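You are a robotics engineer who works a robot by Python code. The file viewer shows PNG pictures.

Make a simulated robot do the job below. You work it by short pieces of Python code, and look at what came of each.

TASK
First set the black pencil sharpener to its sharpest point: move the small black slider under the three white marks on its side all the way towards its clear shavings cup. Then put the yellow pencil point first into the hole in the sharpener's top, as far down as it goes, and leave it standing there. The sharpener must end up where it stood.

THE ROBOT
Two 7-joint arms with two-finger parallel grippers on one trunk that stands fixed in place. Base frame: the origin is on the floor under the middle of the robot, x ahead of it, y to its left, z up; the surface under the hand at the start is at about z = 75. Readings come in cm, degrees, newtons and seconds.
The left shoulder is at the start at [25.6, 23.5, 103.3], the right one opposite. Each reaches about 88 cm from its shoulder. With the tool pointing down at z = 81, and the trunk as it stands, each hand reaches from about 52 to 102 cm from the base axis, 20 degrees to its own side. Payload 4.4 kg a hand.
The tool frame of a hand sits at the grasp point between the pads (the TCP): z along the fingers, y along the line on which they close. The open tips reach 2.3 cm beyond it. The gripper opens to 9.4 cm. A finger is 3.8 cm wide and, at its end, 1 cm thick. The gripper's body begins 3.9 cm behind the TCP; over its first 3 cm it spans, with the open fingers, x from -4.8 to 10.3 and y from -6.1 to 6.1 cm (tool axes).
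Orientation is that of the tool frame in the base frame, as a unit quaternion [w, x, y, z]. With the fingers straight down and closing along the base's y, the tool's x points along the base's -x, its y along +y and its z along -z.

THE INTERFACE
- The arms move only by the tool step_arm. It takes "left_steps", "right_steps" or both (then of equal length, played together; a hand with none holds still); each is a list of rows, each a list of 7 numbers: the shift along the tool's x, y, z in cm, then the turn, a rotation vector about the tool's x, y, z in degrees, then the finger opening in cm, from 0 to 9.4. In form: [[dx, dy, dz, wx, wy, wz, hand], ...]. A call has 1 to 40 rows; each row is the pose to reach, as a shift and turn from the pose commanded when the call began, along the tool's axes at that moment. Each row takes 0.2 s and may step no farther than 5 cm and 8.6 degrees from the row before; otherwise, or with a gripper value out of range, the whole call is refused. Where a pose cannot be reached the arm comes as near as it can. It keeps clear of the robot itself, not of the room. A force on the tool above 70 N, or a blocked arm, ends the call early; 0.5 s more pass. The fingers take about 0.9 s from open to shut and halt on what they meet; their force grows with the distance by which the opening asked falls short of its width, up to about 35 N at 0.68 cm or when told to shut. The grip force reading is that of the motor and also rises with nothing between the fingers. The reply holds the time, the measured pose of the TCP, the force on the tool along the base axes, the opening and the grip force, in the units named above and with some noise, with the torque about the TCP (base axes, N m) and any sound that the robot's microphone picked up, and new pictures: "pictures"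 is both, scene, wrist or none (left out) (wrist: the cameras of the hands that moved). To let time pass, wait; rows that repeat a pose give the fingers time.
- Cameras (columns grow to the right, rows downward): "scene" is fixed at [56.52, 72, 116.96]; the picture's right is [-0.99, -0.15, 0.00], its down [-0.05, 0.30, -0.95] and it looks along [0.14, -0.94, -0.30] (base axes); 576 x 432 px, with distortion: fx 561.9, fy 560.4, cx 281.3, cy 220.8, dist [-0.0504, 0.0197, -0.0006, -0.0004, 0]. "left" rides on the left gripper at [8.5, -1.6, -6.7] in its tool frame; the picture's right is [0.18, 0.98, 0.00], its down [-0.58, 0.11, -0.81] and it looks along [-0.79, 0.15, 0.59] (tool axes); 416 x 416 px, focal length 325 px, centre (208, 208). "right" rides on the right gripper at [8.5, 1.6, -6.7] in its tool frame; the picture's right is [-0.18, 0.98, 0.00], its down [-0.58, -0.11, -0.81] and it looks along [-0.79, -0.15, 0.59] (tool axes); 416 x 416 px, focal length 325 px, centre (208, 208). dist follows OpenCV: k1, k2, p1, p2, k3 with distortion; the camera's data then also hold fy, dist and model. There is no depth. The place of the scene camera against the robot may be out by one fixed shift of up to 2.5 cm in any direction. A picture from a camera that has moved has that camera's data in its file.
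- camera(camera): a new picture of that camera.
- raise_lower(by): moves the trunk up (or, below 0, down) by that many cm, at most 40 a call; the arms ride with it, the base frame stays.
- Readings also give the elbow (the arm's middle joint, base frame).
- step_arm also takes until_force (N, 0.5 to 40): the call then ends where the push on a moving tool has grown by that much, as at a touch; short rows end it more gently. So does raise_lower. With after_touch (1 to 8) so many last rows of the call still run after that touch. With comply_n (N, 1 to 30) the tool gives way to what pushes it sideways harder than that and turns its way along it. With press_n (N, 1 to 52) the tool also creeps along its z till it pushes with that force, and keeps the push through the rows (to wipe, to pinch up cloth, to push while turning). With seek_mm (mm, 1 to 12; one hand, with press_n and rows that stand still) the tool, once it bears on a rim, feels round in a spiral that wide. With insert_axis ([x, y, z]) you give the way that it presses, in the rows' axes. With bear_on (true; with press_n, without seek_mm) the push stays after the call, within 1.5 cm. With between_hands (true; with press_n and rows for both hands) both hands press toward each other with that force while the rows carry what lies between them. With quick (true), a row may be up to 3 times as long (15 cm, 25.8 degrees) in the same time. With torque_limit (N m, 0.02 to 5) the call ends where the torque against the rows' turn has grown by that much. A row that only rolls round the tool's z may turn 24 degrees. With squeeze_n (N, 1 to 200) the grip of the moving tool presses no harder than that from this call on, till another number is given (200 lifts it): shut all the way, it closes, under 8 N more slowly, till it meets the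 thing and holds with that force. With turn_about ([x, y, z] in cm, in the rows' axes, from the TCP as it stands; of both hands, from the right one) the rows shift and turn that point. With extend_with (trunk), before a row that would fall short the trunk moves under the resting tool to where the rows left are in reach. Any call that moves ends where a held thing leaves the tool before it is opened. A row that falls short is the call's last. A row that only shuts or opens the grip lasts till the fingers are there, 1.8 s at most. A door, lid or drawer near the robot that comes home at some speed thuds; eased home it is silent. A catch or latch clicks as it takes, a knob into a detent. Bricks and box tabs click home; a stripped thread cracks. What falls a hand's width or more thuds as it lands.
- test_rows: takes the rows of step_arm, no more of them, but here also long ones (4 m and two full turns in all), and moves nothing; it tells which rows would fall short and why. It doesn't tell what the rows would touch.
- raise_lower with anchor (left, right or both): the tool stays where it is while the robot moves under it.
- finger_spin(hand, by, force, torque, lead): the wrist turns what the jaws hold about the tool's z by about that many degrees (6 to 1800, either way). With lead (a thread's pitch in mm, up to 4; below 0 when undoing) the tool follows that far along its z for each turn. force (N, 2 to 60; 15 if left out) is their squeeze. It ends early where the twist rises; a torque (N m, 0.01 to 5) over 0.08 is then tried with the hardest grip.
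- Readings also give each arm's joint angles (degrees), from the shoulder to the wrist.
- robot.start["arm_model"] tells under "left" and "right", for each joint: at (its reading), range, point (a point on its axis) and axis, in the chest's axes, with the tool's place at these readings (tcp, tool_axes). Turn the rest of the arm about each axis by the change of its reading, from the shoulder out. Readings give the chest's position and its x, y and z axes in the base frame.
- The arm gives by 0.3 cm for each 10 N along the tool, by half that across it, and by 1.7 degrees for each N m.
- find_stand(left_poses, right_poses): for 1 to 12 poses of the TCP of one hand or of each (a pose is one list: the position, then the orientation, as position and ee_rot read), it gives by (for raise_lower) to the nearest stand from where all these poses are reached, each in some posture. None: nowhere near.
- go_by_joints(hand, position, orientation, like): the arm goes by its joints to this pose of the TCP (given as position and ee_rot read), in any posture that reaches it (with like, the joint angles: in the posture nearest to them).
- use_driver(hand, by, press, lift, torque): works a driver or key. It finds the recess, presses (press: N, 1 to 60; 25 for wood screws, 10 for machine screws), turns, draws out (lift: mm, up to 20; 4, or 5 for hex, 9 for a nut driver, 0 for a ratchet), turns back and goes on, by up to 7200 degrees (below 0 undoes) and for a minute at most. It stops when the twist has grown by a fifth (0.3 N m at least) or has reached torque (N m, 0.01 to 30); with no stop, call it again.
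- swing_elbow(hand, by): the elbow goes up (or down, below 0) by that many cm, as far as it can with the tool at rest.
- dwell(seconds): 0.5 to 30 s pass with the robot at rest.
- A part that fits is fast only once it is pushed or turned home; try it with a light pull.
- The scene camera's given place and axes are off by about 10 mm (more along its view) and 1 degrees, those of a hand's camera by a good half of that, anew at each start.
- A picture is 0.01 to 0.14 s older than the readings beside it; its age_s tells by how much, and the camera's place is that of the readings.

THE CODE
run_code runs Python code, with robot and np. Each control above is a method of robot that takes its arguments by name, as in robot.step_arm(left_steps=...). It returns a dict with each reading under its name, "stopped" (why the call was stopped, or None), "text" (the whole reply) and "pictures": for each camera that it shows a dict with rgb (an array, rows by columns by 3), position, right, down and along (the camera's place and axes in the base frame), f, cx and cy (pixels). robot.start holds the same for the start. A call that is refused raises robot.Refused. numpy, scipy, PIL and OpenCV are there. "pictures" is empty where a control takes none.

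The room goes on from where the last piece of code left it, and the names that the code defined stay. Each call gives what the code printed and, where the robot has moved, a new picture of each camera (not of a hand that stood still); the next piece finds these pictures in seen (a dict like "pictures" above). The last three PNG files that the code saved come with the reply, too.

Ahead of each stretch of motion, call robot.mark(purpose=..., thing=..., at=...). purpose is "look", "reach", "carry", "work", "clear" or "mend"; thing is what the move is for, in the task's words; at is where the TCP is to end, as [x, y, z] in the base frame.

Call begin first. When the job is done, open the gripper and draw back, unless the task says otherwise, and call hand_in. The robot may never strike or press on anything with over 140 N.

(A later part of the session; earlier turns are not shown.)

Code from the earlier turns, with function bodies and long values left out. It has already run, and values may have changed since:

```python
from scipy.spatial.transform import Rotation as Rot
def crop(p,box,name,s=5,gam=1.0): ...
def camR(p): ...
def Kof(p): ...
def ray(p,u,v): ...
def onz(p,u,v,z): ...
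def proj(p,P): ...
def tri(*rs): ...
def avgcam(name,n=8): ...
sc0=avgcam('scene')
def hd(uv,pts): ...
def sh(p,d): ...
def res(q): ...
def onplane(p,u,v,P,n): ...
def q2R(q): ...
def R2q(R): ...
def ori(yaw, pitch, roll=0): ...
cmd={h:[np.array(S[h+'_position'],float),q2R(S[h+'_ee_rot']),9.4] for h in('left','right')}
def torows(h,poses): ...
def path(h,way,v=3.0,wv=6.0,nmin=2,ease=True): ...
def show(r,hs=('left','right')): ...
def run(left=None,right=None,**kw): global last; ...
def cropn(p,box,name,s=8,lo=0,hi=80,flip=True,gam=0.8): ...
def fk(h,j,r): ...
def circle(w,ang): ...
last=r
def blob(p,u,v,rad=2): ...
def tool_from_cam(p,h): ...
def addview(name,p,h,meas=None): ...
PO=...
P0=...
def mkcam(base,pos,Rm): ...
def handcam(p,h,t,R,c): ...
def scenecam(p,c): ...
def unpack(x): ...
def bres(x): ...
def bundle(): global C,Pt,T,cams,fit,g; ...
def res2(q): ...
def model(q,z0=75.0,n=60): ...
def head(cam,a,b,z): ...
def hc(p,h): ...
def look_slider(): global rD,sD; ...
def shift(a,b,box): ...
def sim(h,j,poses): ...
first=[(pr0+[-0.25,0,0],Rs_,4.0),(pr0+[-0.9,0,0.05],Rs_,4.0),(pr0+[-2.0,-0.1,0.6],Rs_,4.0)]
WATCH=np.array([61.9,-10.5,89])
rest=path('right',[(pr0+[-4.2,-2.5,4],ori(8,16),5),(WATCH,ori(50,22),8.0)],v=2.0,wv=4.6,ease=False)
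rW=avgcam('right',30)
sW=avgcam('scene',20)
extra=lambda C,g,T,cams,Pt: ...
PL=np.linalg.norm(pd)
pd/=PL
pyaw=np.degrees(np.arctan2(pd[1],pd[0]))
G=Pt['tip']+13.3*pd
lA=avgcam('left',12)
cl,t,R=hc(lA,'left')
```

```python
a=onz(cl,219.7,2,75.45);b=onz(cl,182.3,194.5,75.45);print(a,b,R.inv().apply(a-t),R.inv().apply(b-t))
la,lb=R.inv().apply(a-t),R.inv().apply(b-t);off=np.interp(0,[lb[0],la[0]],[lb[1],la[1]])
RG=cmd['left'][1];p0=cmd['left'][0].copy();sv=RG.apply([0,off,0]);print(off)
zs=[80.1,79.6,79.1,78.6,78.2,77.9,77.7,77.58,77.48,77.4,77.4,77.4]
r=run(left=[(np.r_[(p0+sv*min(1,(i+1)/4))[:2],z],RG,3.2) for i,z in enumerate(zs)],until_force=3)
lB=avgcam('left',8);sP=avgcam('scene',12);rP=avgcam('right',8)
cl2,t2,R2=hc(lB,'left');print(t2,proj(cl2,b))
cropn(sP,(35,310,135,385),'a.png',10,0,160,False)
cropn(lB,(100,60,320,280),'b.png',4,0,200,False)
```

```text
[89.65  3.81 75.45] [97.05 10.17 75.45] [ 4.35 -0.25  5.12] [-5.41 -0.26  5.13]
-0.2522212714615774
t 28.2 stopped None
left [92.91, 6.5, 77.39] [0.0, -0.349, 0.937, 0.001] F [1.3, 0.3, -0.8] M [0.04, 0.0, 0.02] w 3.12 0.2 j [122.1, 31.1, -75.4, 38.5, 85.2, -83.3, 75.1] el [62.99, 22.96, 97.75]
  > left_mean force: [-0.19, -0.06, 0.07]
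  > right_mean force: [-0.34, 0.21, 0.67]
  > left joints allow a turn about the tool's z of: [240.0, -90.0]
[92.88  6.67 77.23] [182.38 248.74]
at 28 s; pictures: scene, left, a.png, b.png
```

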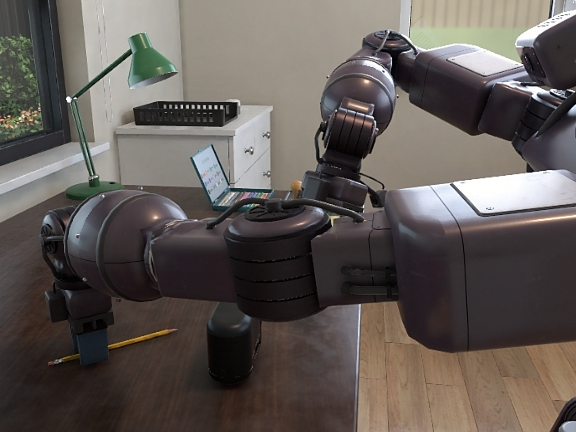

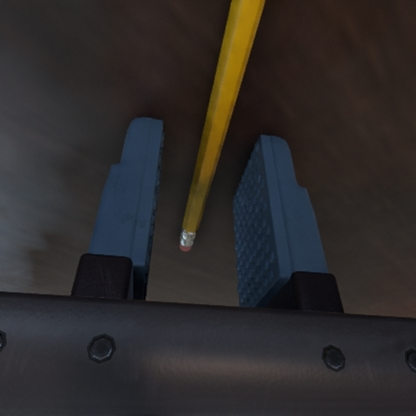

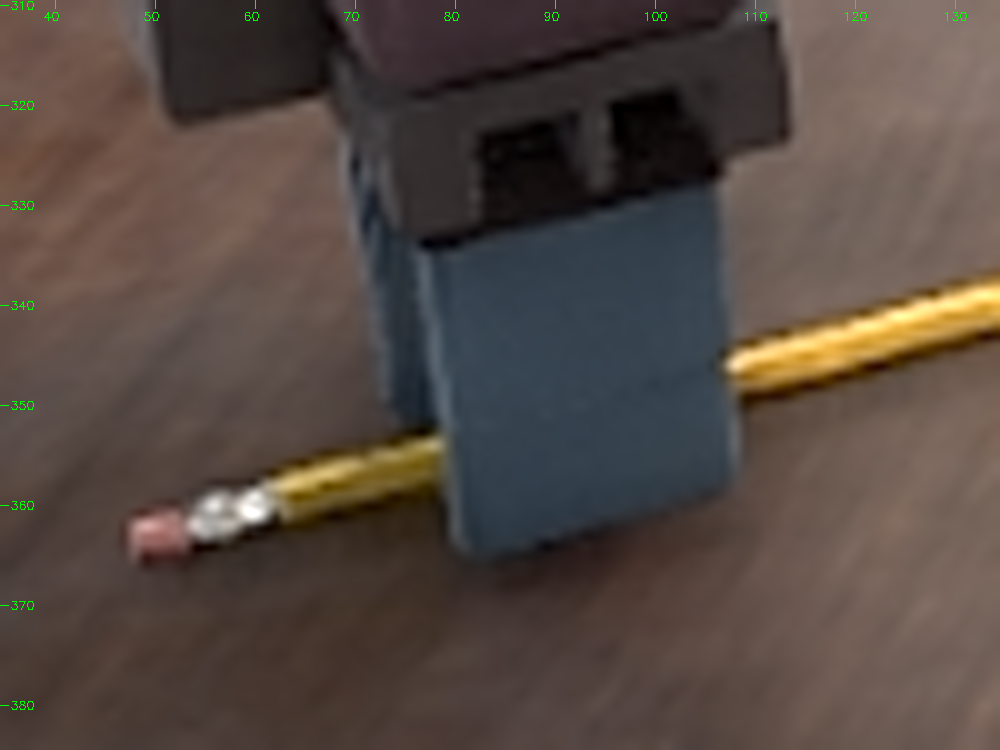

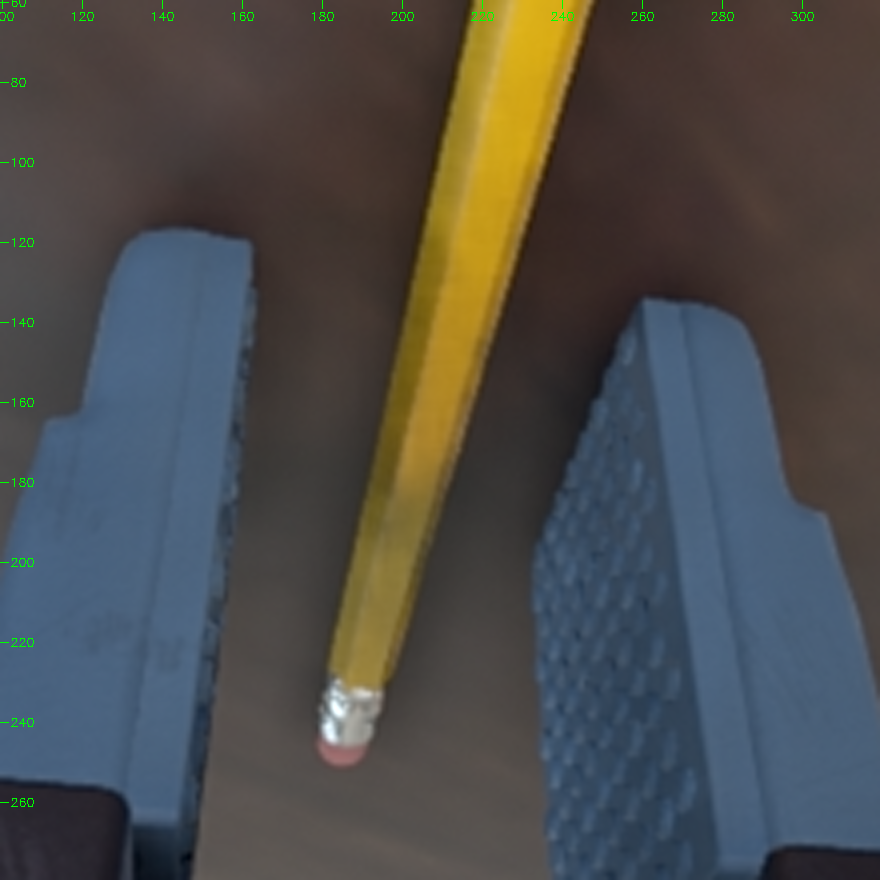

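```python
p0=cmd['left'][0].copy()
r=run(left=[(p0,RG,0.0)],squeeze_n=22)
lC=avgcam('left',6)
cropn(lC,(100,60,320,280),'b.png',4,0,200,False)
```

```text
t 29.8 stopped None
left [92.91, 6.51, 77.39] [0.0, -0.349, 0.937, 0.001] F [0.1, -0.1, -0.1] M [-0.01, 0.0, 0.02] w 0.64 22.1 j [122.1, 31.1, -75.4, 38.5, 85.2, -83.3, 75.1] el [62.99, 22.96, 97.75]
  > left_mean force: [-0.14, -0.06, -0.08]
  > right_mean force: [-0.07, -0.11, -0.12]
  > left joints allow a turn about the tool's z of: [240.0, -90.0]
at 30 s; pictures: scene, left, b.png
```

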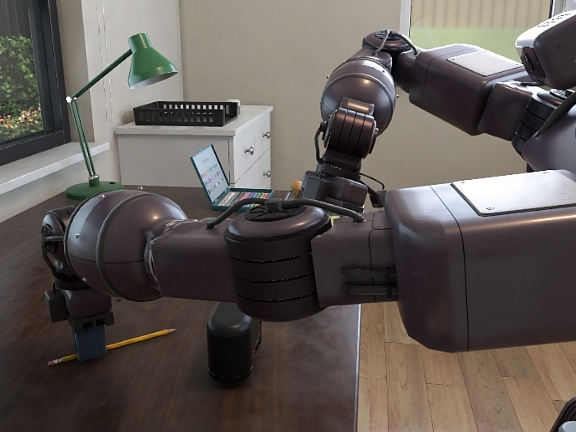

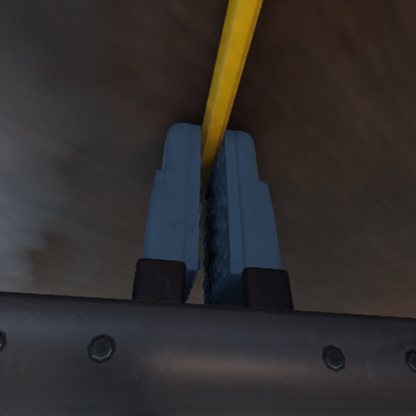

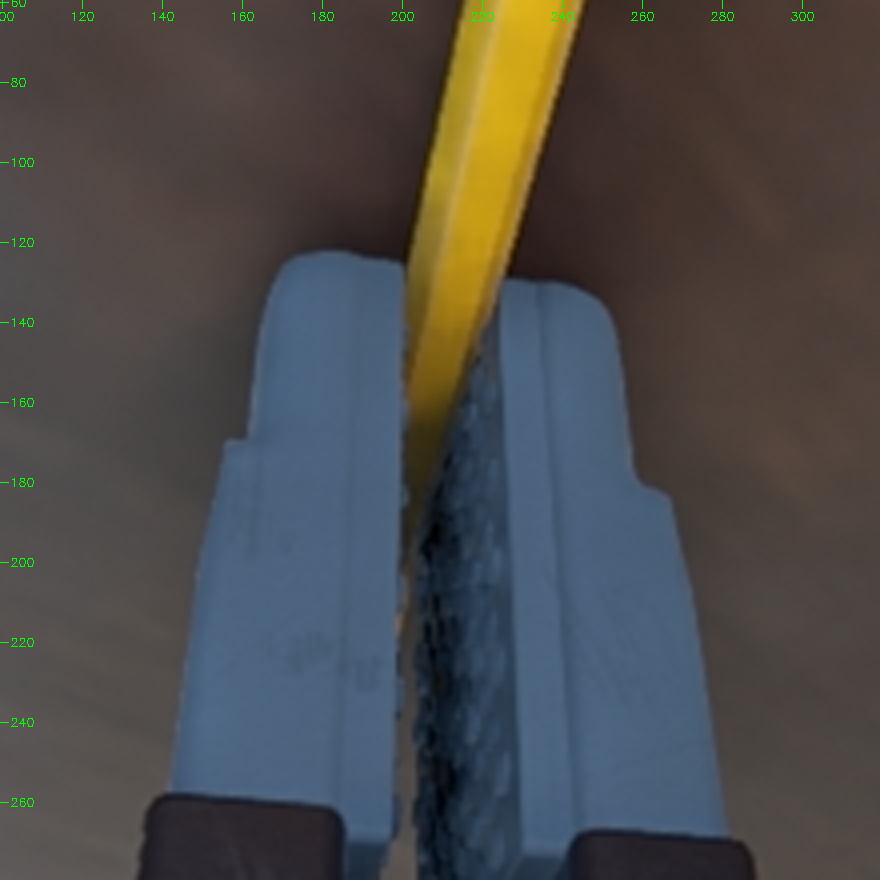

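```python
TIP=np.array([13.35,0,2.0]);H=Pt['hole2'].copy();RI=ori(-30,90)
goal=H+[0,0,1.5]-RI.apply(TIP);print(goal)
p0=cmd['left'][0].copy()
pc=path('left',[(p0+[-0.3,0,3.5],RG,0),(p0+[-4,-0.2,12.5],ori(26,22),0),([80,5.6,98.5],ori(-4,60),0),(goal,RI,0)],v=2.6,wv=6.0)
print(len(pc))
oo=sim('left',last['left_joint angles'],pc)
for (p,R_,w),o in list(zip(pc,oo))[1::2]: print(p,'tip',p+R_.apply(TIP),'cam',p+R_.apply([10.5,-1.6,-7]),'wr',o[2],'el',o[1])
print(robot.test_rows(left_steps=torows('left',pc))['text'])
```

```text
[70.25  4.8  98.62]
26
[92.88  6.51 78.42] tip [82.78 -2.22 76.42] cam [85.98 -1.57 85.42] wr [92.88  6.51 94.62] el [62.79 23.4  98.39]
[92.57  6.51 81.26] tip [82.42 -2.12 79.08] cam [85.53 -1.56 88.12] wr [92.39  6.39 97.46] el [62.94 24.59 99.87]
[91.33  6.45 85.39] tip [80.77 -0.79 81.14] cam [82.65 -1.31 90.51] wr [ 88.94   5.06 101.35] el [ 62.84  27.91 102.49]
[89.39  6.34 89.16] tip [78.86  0.8  82.79] cam [79.28 -0.74 92.24] wr [ 84.55   3.88 104.42] el [ 62.39  30.59 105.04]
[87.48  6.21 92.09] tip [77.53  2.24 83.88] cam [76.26  0.32 93.18] wr [ 80.02   3.81 106.26] el [ 61.64  33.24 106.86]
[85.43  6.05 94.88] tip [76.52  3.53 85.05] cam [73.55  1.59 93.95] wr [ 75.54   4.3  107.59] el [ 60.72  35.67 108.34]
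[83.21  5.87 97.14] tip [75.77  4.69 85.93] cam [71.2   2.94 94.16] wr [ 71.26   5.09 108.04] el [ 59.74  37.81 109.34]
[80.84  5.67 98.39] tip [75.22  5.66 86.11] cam [69.2   4.33 93.43] wr [ 67.27   6.16 107.23] el [ 58.81  39.73 109.64]
[78.28  5.46 98.54] tip [74.65  5.79 85.54] cam [67.46  5.44 91.85] wr [ 63.71   7.91 105.17] el [ 57.78  41.91 108.82]
[75.48  5.23 98.59] tip [73.87  5.3  85.19] cam [65.85  6.22 90.34] wr [ 60.56   9.88 102.83] el [ 56.64  44.06 107.46]
[72.68  5.   98.61] tip [72.93  4.58 85.12] cam [64.46  6.71 89.06] wr [ 58.02  11.61 100.54] el [ 55.57  45.81 105.94]
[70.87  4.85 98.62] tip [72.23  4.01 85.22] cam [63.65  6.88 88.34] wr [56.64 12.59 99.1 ] el [ 54.91  46.77 104.9 ]
[70.25  4.8  98.62] tip [71.98  3.8  85.27] cam [63.39  6.92 88.12] wr [56.22 12.9  98.62] el [ 54.68  47.06 104.54]
every row is in reach
at 30 s; pictures: scene
```

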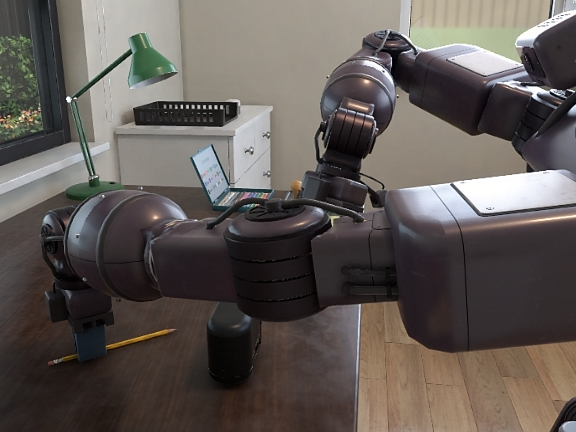

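```python
pc=path('left',[(p0+[-0.3,0,3.5],RG,0),(p0+[-4,-0.2,13.5],ori(26,22),0),([80,5.6,100],ori(-4,60),0),(goal,RI,0)],v=2.6,wv=6.0)
robot.mark(purpose="carry",thing="yellow pencil",at=list(map(float,goal)))
r=run(left=pc)
def look_pencil():
    global rQ,sQ,lQ,fr_,fs_,tQ,RQ
    rQ=avgcam('right',15);sQ=avgcam('scene',15);lQ=avgcam('left',4)
    _,tQ,RQ=hc(lQ,'left');tp=tQ+RQ.apply(TIP)
    print('tip est',tp,'rW',proj(cams['rW'],[tp,H]),'sc',proj(cams['sc'],[tp,H]))
    print('cam shift',shift(rW,rQ,(200,100,255,165)))
    fr_=cropn(rQ,(225,185,305,290),'a.png',10,0,200)
    fs_=cropn(sQ,(200,200,280,315),'b.png',9,0,180,False)
look_pencil()
```

```text
t 35.3 stopped None
left [70.29, 4.74, 98.59] [0.683, 0.183, 0.683, -0.183] F [0.2, -0.4, -0.6] M [0.0, 0.0, 0.0] w 0.64 21.7 j [123.4, 71.9, -85.3, 136.5, -10.4, -63.6, 101.8] el [54.79, 46.75, 105.58]
  > left joints allow a turn about the tool's z of: [310.0, -190.0]
tip est [71.73  3.86 85.3 ] rW [[262.82 214.97]
 [258.43 199.21]] sc [[237.31 290.73]
 [235.9  300.75]]
cam shift (array([-0.4 ,  0.32], dtype=float32), 0.9)
at 35 s; pictures: scene, left, a.png, b.png
```

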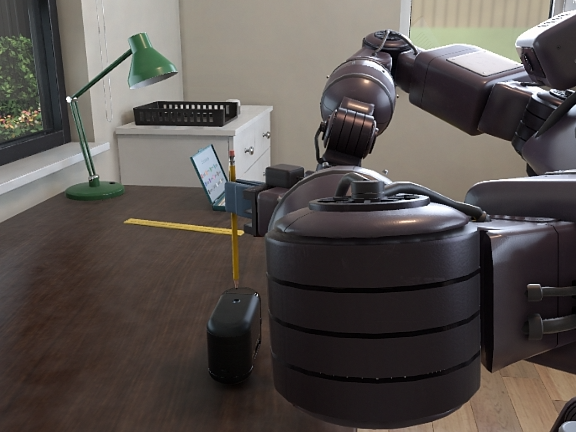

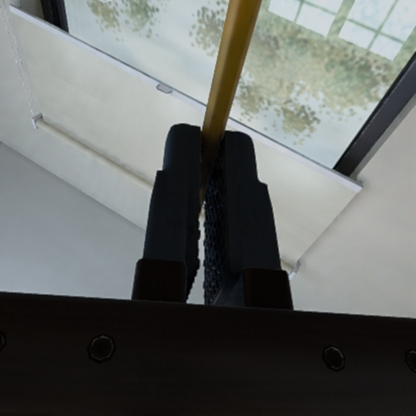

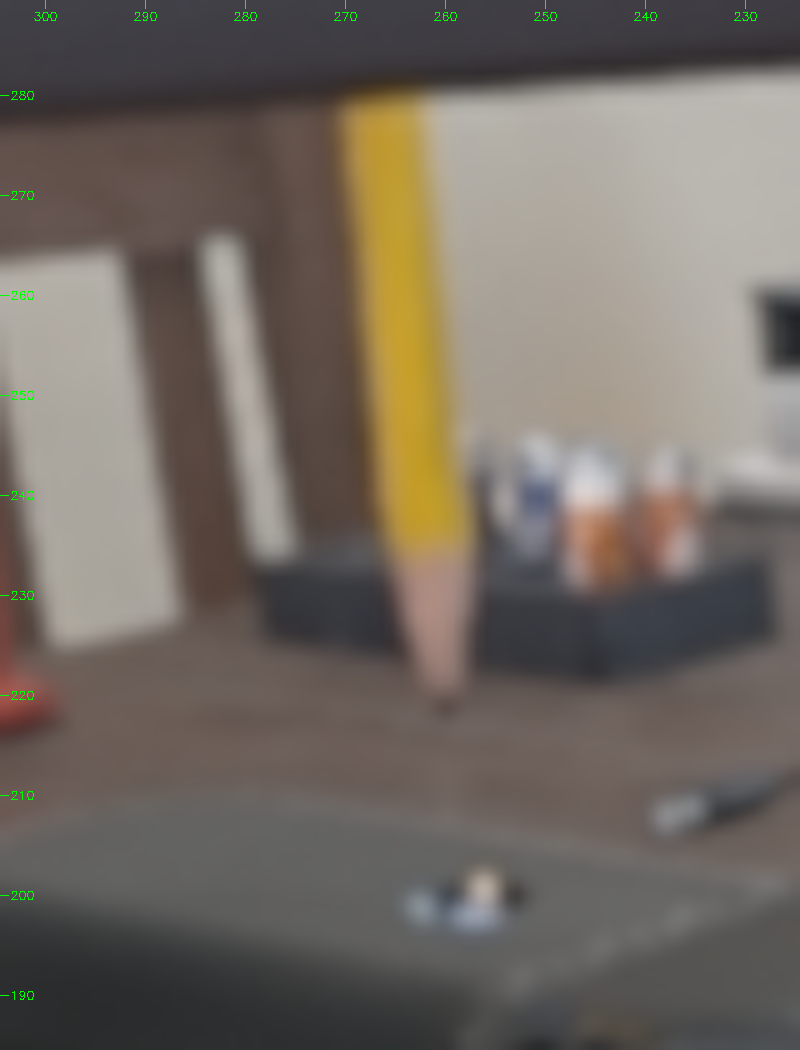

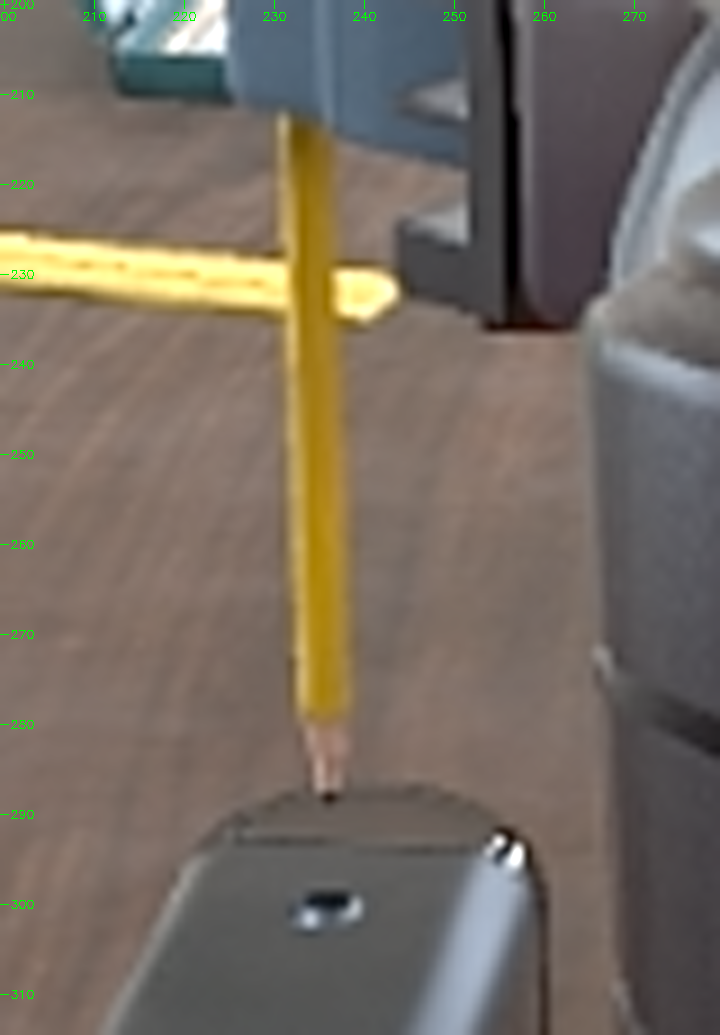

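```python
def axis(p,rows,u0,u1):
    im=np.array(p['rgb'],float);pts=[]
    for v in rows:
        s=im[v,u0:u1];y=(s[:,0]+s[:,1])/2-s[:,2];y=np.clip(y-20,0,45)
        pts.append((u0+(y*np.arange(u1-u0)).sum()/y.sum(),v))
    pts=np.array(pts);k=np.polyfit(pts[:,1],pts[:,0],1);print('rms',np.std(np.polyval(k,pts[:,1])-pts[:,0]));return k
ks=axis(sQ,list(range(168,178))+list(range(215,224))+list(range(238,278)),224,246);kr=axis(rQ,range(238,277),254,274)
def plane(cam,k,v0,v1):
    o,a=ray(cam,np.polyval(k,v0),v0);_,b=ray(cam,np.polyval(k,v1),v1);n=np.cross(a,b);return n/np.linalg.norm(n),o
def line_at(z):
    (n1,o1),(n2,o2)=plane(cams['sc'],ks,170,280),plane(cams['rW'],kr,235,278)
    return np.linalg.solve([n1,n2,[0,0,1]],[n1@o1,n2@o2,z])
print(np.polyval(ks,[288,300.5]),np.polyval(kr,[218.5,199.5]))
Hq,e=tri(ray(cams['sc'],235.7,300.4),ray(cams['rW'],257.7,199.5));print('hole',Hq,e)
print('tip',tri(ray(cams['sc'],*fs_(329,800)),ray(cams['rW'],*fr_(447,713))))
for z in(83.77,87,91,98):print(line_at(z))
cropn(sQ,(222,274,250,308),'a.png',26,20,160,False)
cropn(rQ,(240,190,278,240),'b.png',18,20,170)
```

```text
rms 0.08514837085098828
rms 0.10053239839428486
[235.9  236.33] [260.32 258.47]
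hole [72.02  3.75 83.79] [0.0, 0.0]
tip (array([71.95,  3.67, 85.55]), [0.01, 0.01])
[71.93  3.75 83.77]
[71.96  3.7  87.  ]
[72.    3.64 91.  ]
[72.06  3.55 98.  ]
at 35 s; pictures: a.png, b.png
```

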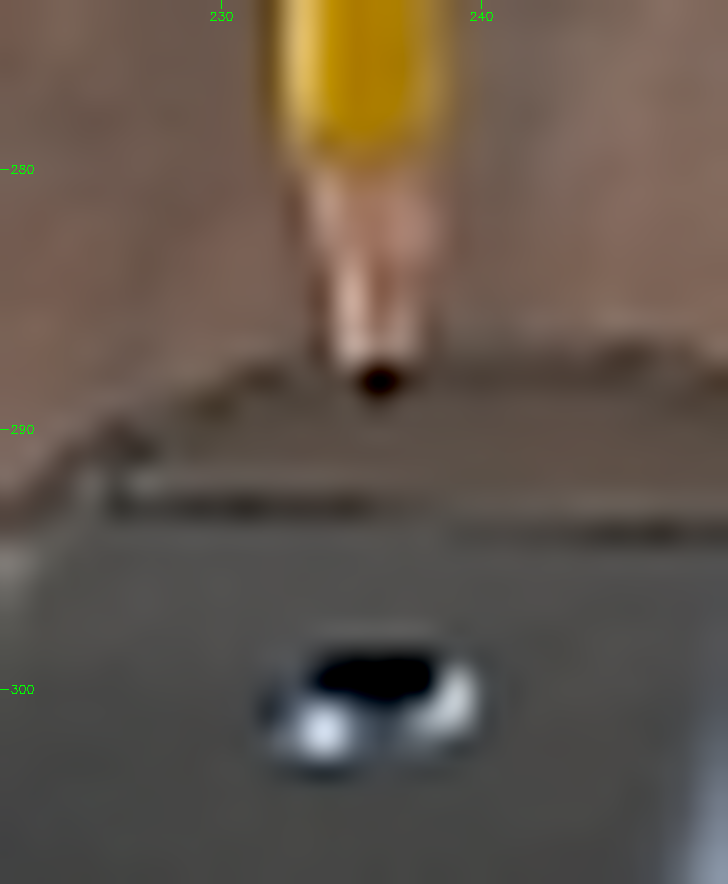

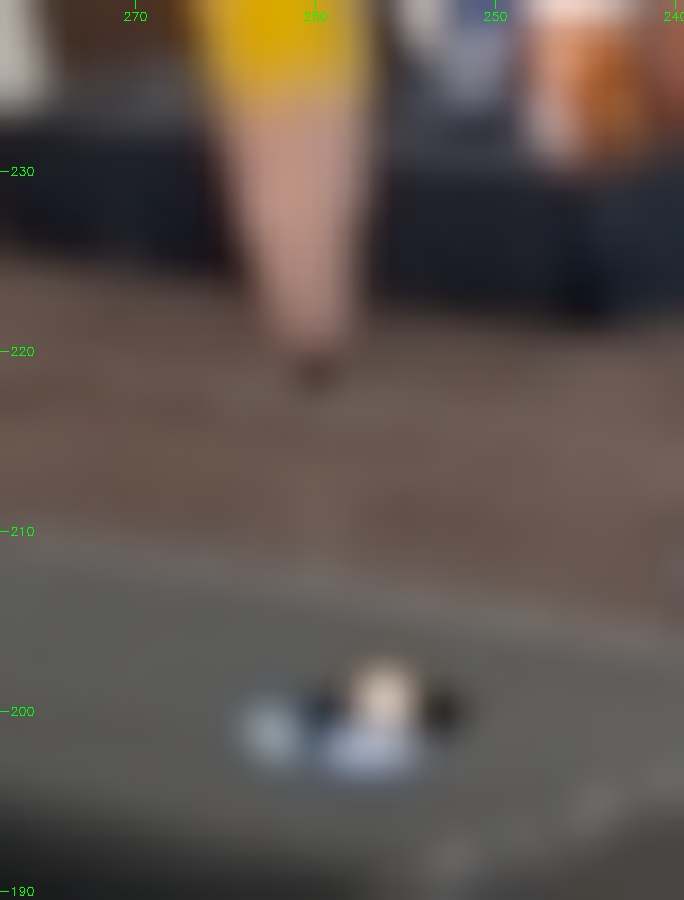

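```python
p0=cmd['left'][0].copy();TIP=np.array([13.07,0,2.0])
tip0=p0+RI.apply(TIP)
dR=Rot.from_rotvec([-0.5,-0.35,0],degrees=True)
robot.mark(purpose="carry",thing="yellow pencil into the sharpener's hole",at=[70.25,4.9,93.0])
dz=np.cumsum([0.25,0.4,0.4,0.4,0.3]+[0.25]*26)
poses=[]
for i,d in enumerate(dz):
    a=min(1,(i+1)/4);Rk=Rot.from_rotvec(dR.as_rotvec()*a)*RI
    poses.append((tip0+[0.05*a,0.06*a,-d]-Rk.apply(TIP),Rk,0))
RI2=Rk;print(dz[-1])
r=run(left=poses,until_force=3.5)
look_pencil()
for nm,box in dict(topleft=(200,312,226,342),botleft=(200,362,240,390)).items(): print(nm,shift(sW,sQ,box))
cropn(sQ,(180,160,300,395),'b.png',5,0,180,False)
```

```text
8.25
t 40.0 stopped stopped in row 21 (left hand): the force on the tool changed by as much as was asked; the commanded pose now lies on the row's line, as far along as the tool got
left [70.14, 5.04, 93.29] [0.687, 0.181, 0.679, -0.187] F [0.9, 0.1, 1.8] M [0.05, -0.03, -0.03] w 0.64 21.7 j [116.2, 69.7, -87.0, 134.6, -21.0, -64.3, 104.9] el [55.2, 46.84, 101.39]
  > left joints allow a turn about the tool's z of: [320.0, -190.0]
  > stopped in row 21 (left hand): the force on the tool changed by as much as was asked; the commanded pose now lies on the row's line, as far along as the tool got
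tip est [72.05  3.91 80.32] rW [[254.57 164.39]
 [258.43 199.21]] sc [[235.88 323.87]
 [235.9  300.75]]
cam shift (array([-0.36,  0.46], dtype=float32), 0.871)
topleft (array([0.01, 0.07], dtype=float32), 0.99)
botleft (array([0.14, 0.08], dtype=float32), 0.989)
at 41 s; pictures: scene, left, a.png, b.png
```

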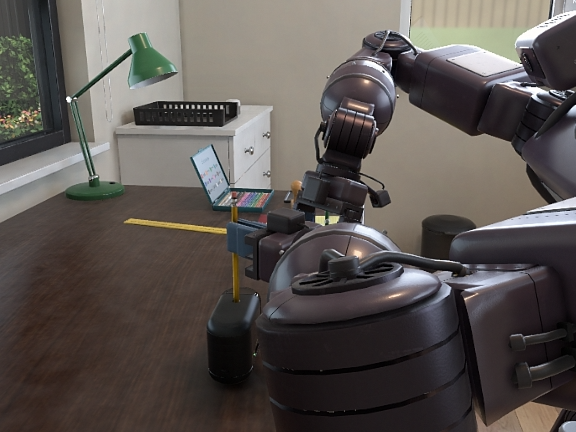

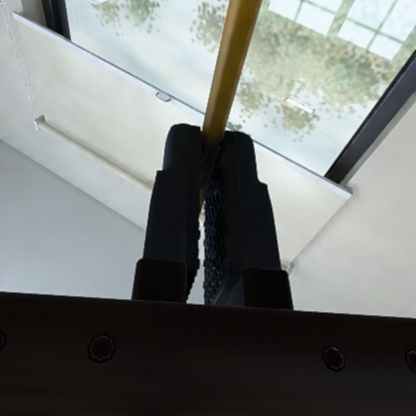

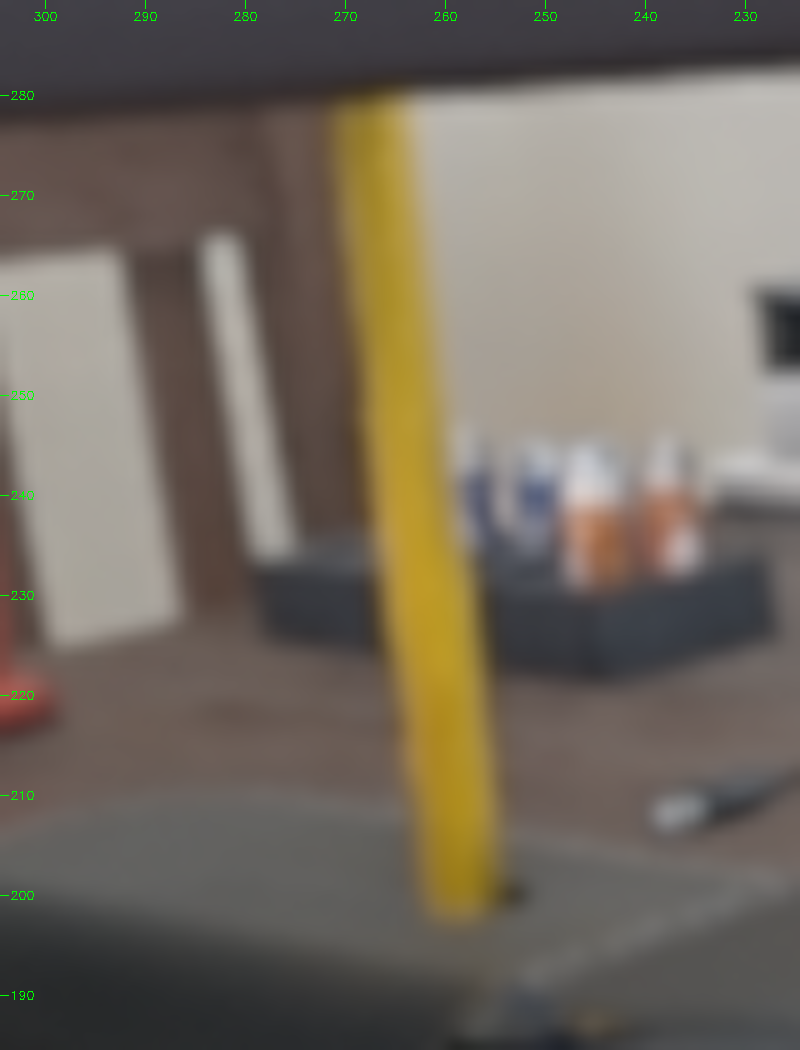

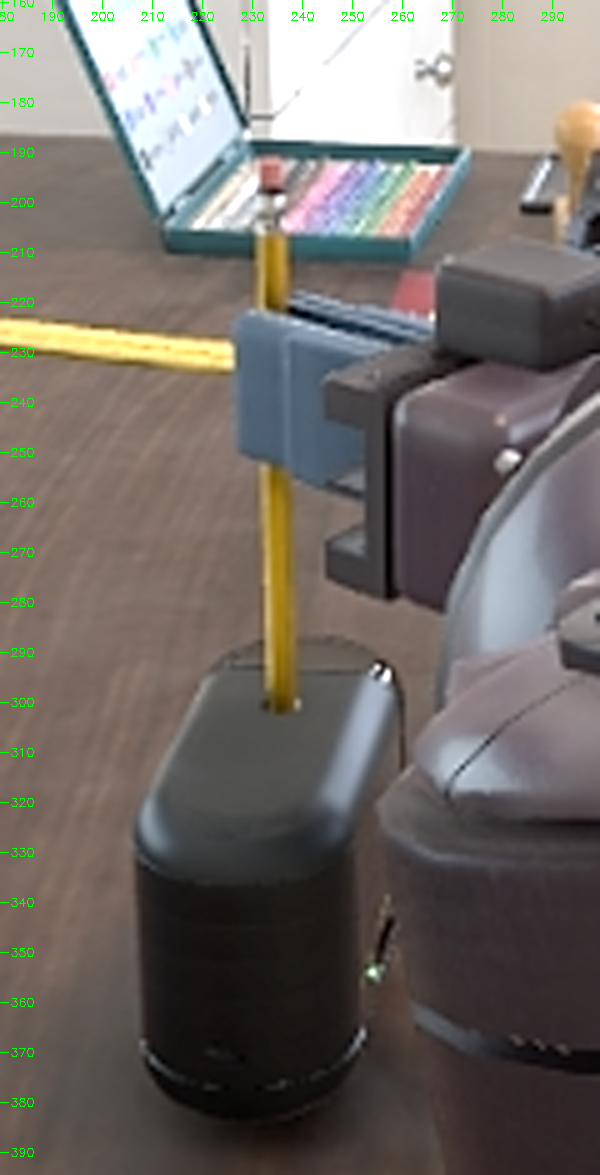

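```python
s_in=sQ;l_in=lQ
p0,Rk,_=cmd['left'];p0=p0.copy()
robot.mark(purpose="work",thing="yellow pencil, pressed home in the hole",at=list(map(float,p0+[0,0,-0.15])))
r=run(left=[(p0+[0,0,-0.05*i],Rk,0) for i in range(1,21)],until_force=6)
look_pencil()
print('eraser',shift(s_in,sQ,(229,189,239,212)),'finger',shift(s_in,sQ,(238,225,262,280)))
cropn(sQ,(180,160,300,395),'b.png',5,0,180,False)
```

```text
t 42.9 stopped stopped in row 7 (left hand): the force on the tool changed by as much as was asked; the commanded pose now lies on the row's line, as far along as the tool got
left [70.15, 5.04, 93.28] [0.687, 0.181, 0.678, -0.187] F [0.2, -1.3, 1.7] M [-0.08, -0.11, -0.01] w 0.64 21.9 j [116.0, 69.7, -86.8, 134.6, -21.0, -64.2, 104.8] el [55.2, 46.84, 101.39]
  > left joints allow a turn about the tool's z of: [320.0, -190.0]
  > stopped in row 7 (left hand): the force on the tool changed by as much as was asked; the commanded pose now lies on the row's line, as far along as the tool got
tip est [72.06  3.91 80.33] rW [[254.48 164.57]
 [258.43 199.21]] sc [[235.8  323.77]
 [235.9  300.75]]
cam shift (array([-0.44,  0.47], dtype=float32), 0.866)
eraser (array([-0.09, -0.13], dtype=float32), 0.965) finger (array([ 0.05, -0.04], dtype=float32), 0.992)
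at 43 s; pictures: scene, a.png, b.png
```

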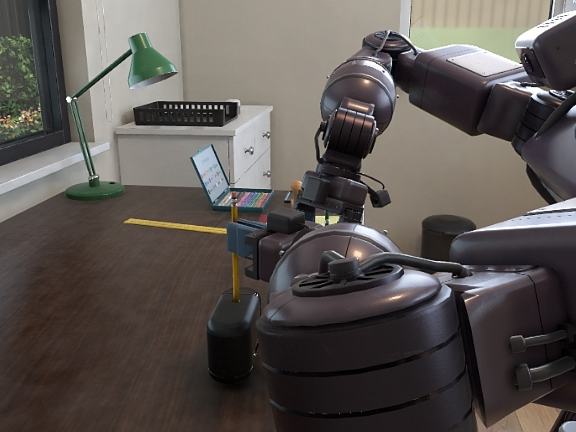

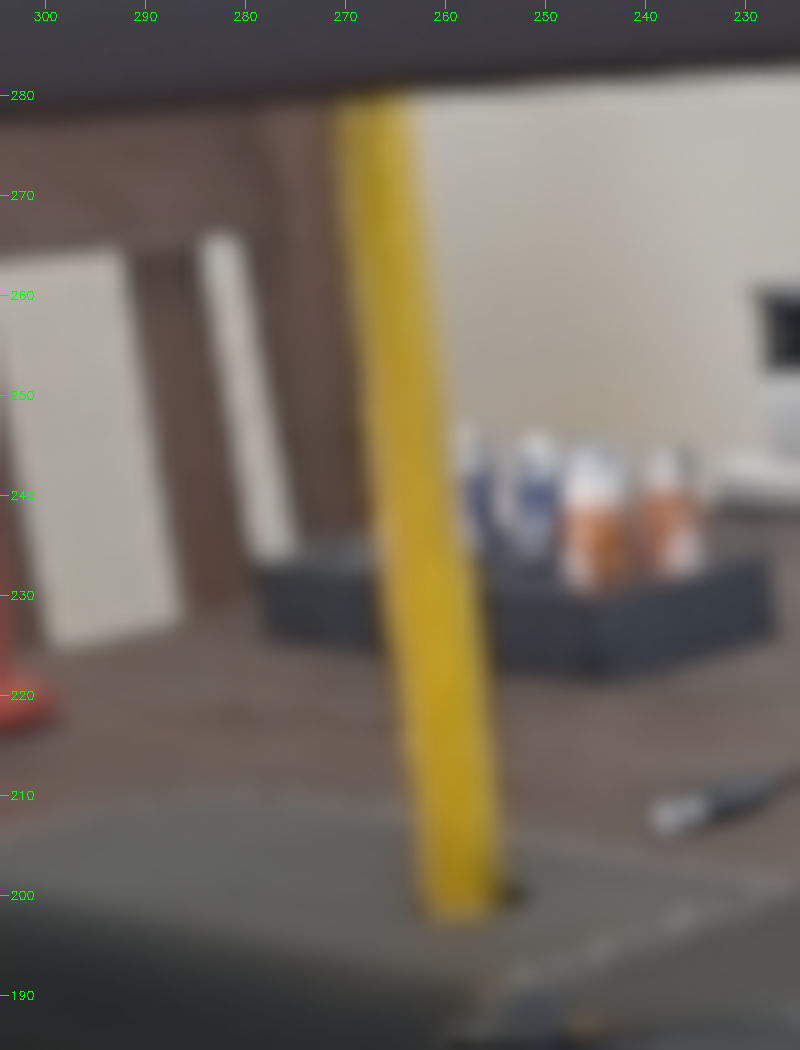

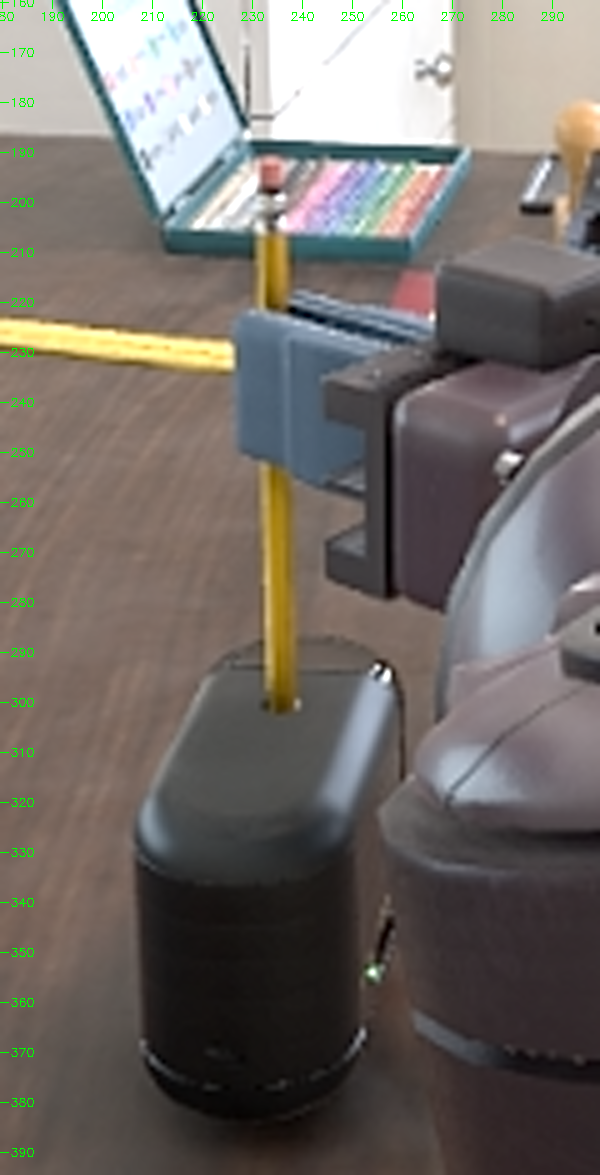

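```python
p0,Rk,_=cmd['left'];p0=p0.copy();save=list(cmd['left'])
op=[(p0,Rk,4.0)]
cmd['left']=[p0,Rk,4.0]
back=path('left',[(p0+Rk.apply([0,0,-2.5])+[0,0,0.6],Rk,5.5),([66,9,99],ori(-33,78),6.5),([67,15,104],ori(-35,62),6.5)],v=2.0);cmd['left']=save
tr=robot.test_rows(left_steps=torows('left',op+back))['text'];print(tr)
if tr.startswith('every'):
    robot.mark(purpose="clear",thing="yellow pencil",at=[67,15,104])
    r=run(left=op+back)
    rZ=avgcam('right',25);sZ=avgcam('scene',15)
    for nm,box in dict(topleft=(200,312,226,342),botleft=(200,362,240,390)).items(): print(nm,shift(sc0,sZ,box))
    fz=cropn(sZ,(180,160,300,395),'b.png',5,0,180,False)
    cropn(rZ,(190,90,325,290),'a.png',5,0,160)
    cropn(rZ,(255,108,312,148),'c.png',16,0,50)
```

```text
every row is in reach
t 46.8 stopped None
left [66.93, 14.82, 104.14] [0.489, 0.257, 0.819, -0.154] F [0.4, -0.3, -0.5] M [0.0, -0.03, 0.04] w 6.33 0.1 j [93.9, 84.1, -27.7, 138.4, 59.5, -61.3, 50.1] el [46.01, 54.92, 101.79]
  > left joints allow a turn about the tool's z of: [230.0, -160.0]
topleft (array([ 0.7 , -0.39], dtype=float32), 0.975)
botleft (array([ 0.67, -0.53], dtype=float32), 0.985)
at 47 s; pictures: scene, left, b.png, a.png, c.png
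```

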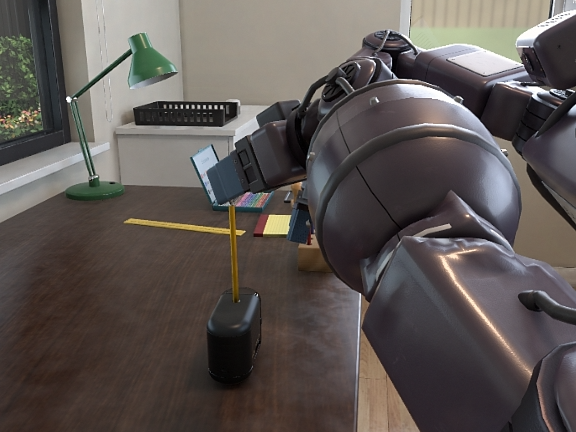

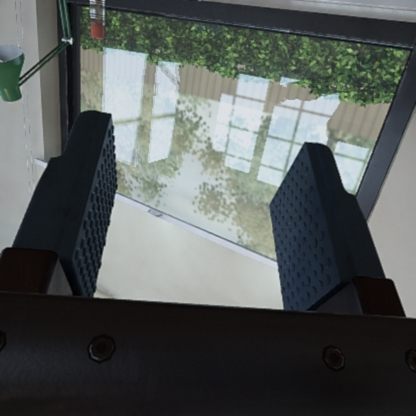

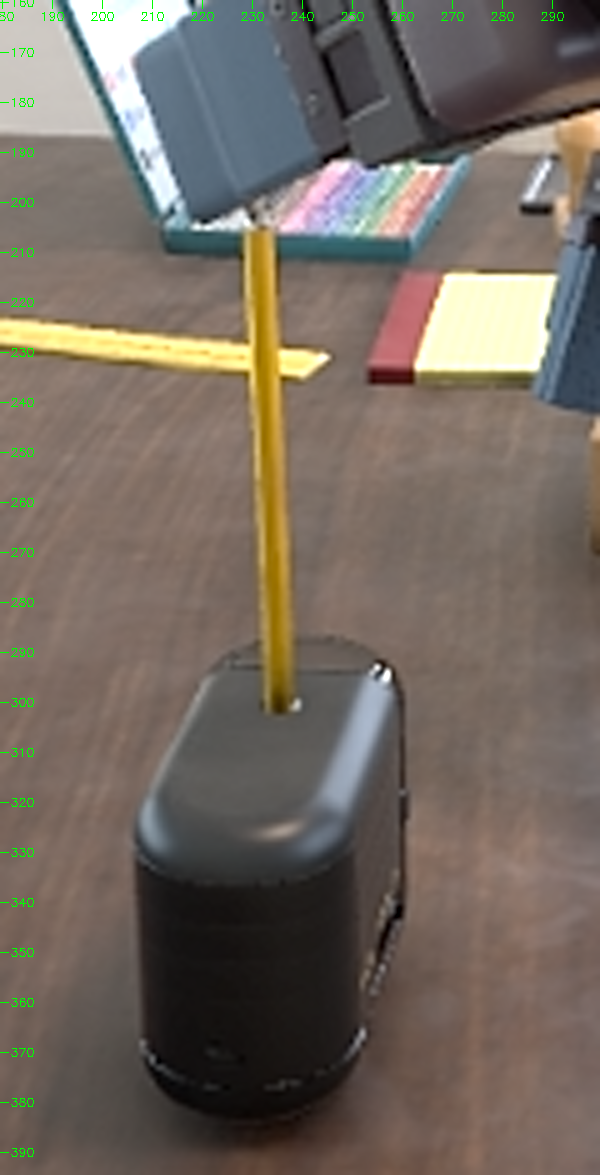

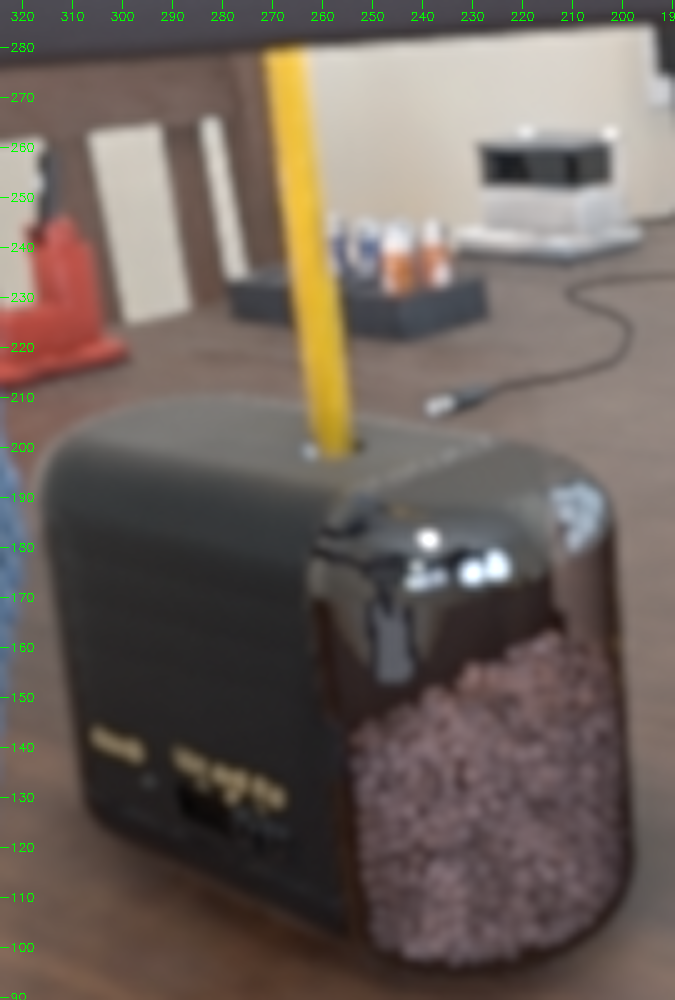

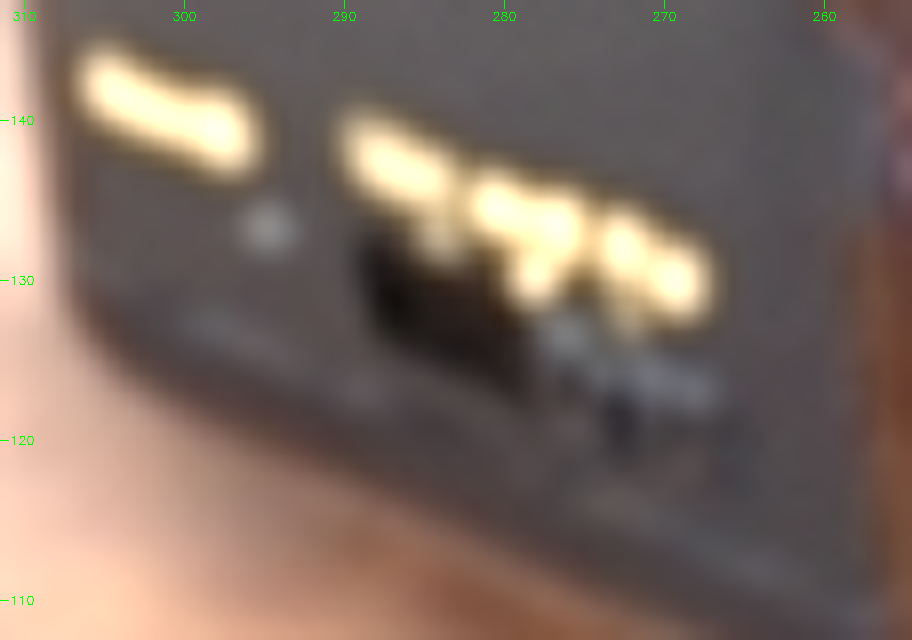

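```python
both=dict(rgb=np.hstack([sc0['rgb'][165:280,285:350],sW['rgb'][165:280,285:350]]))
cropn(both,(0,0,130,115),'a.png',8,0,220,False)
print('holder',shift(sc0,sW,(294,250,326,276)))
for p,u in((sQ,234),(sZ,231)):
    im=np.array(p['rgb'])[200:212,u-1:u+2].mean(1);print(np.round((im[:,0]+im[:,1])/2-im[:,2]))
```

```text
holder (array([0.08, 0.27], dtype=float32), 0.95)
[ 5.  5.  4.  2.  3.  9. 27. 52. 70. 77. 79. 79.]
[ 3.  7.  7.  6. 12. 32. 57. 75. 82. 84. 84. 85.]
at 47 s; pictures: a.png
```

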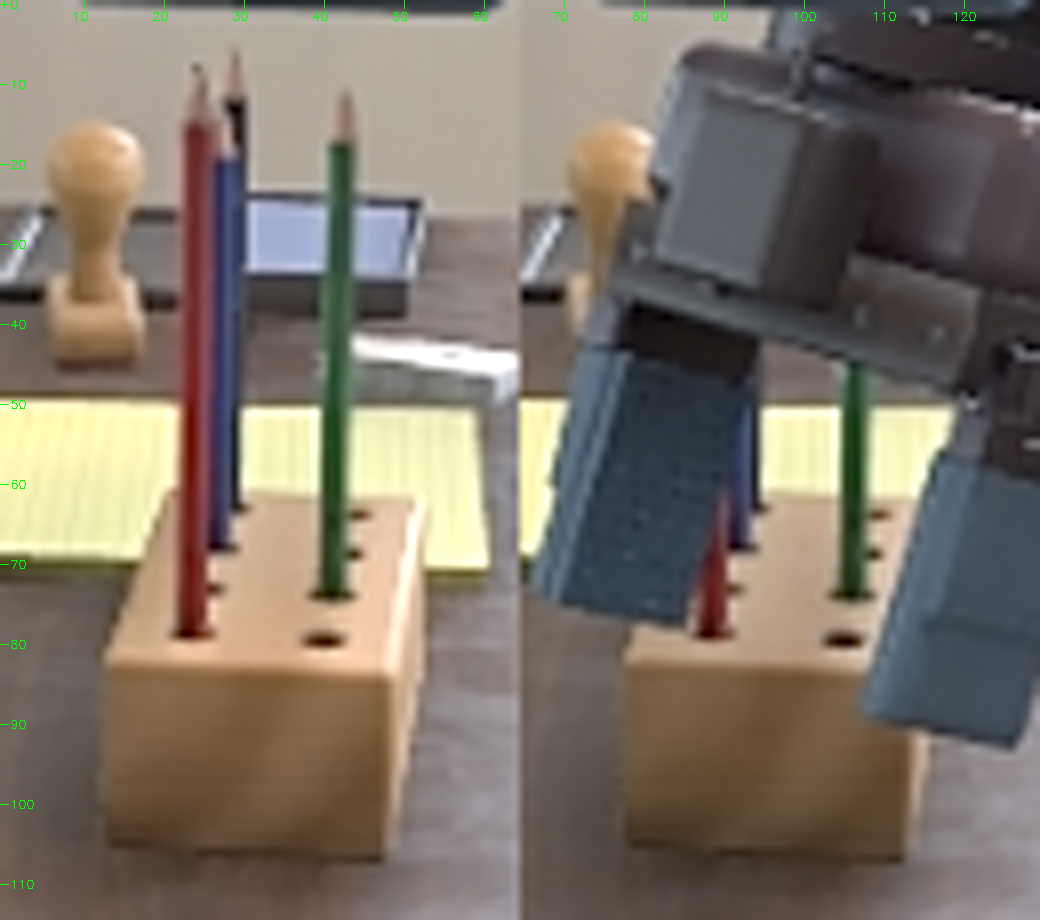

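Request:
hand_in()

```text
Handed in.
```

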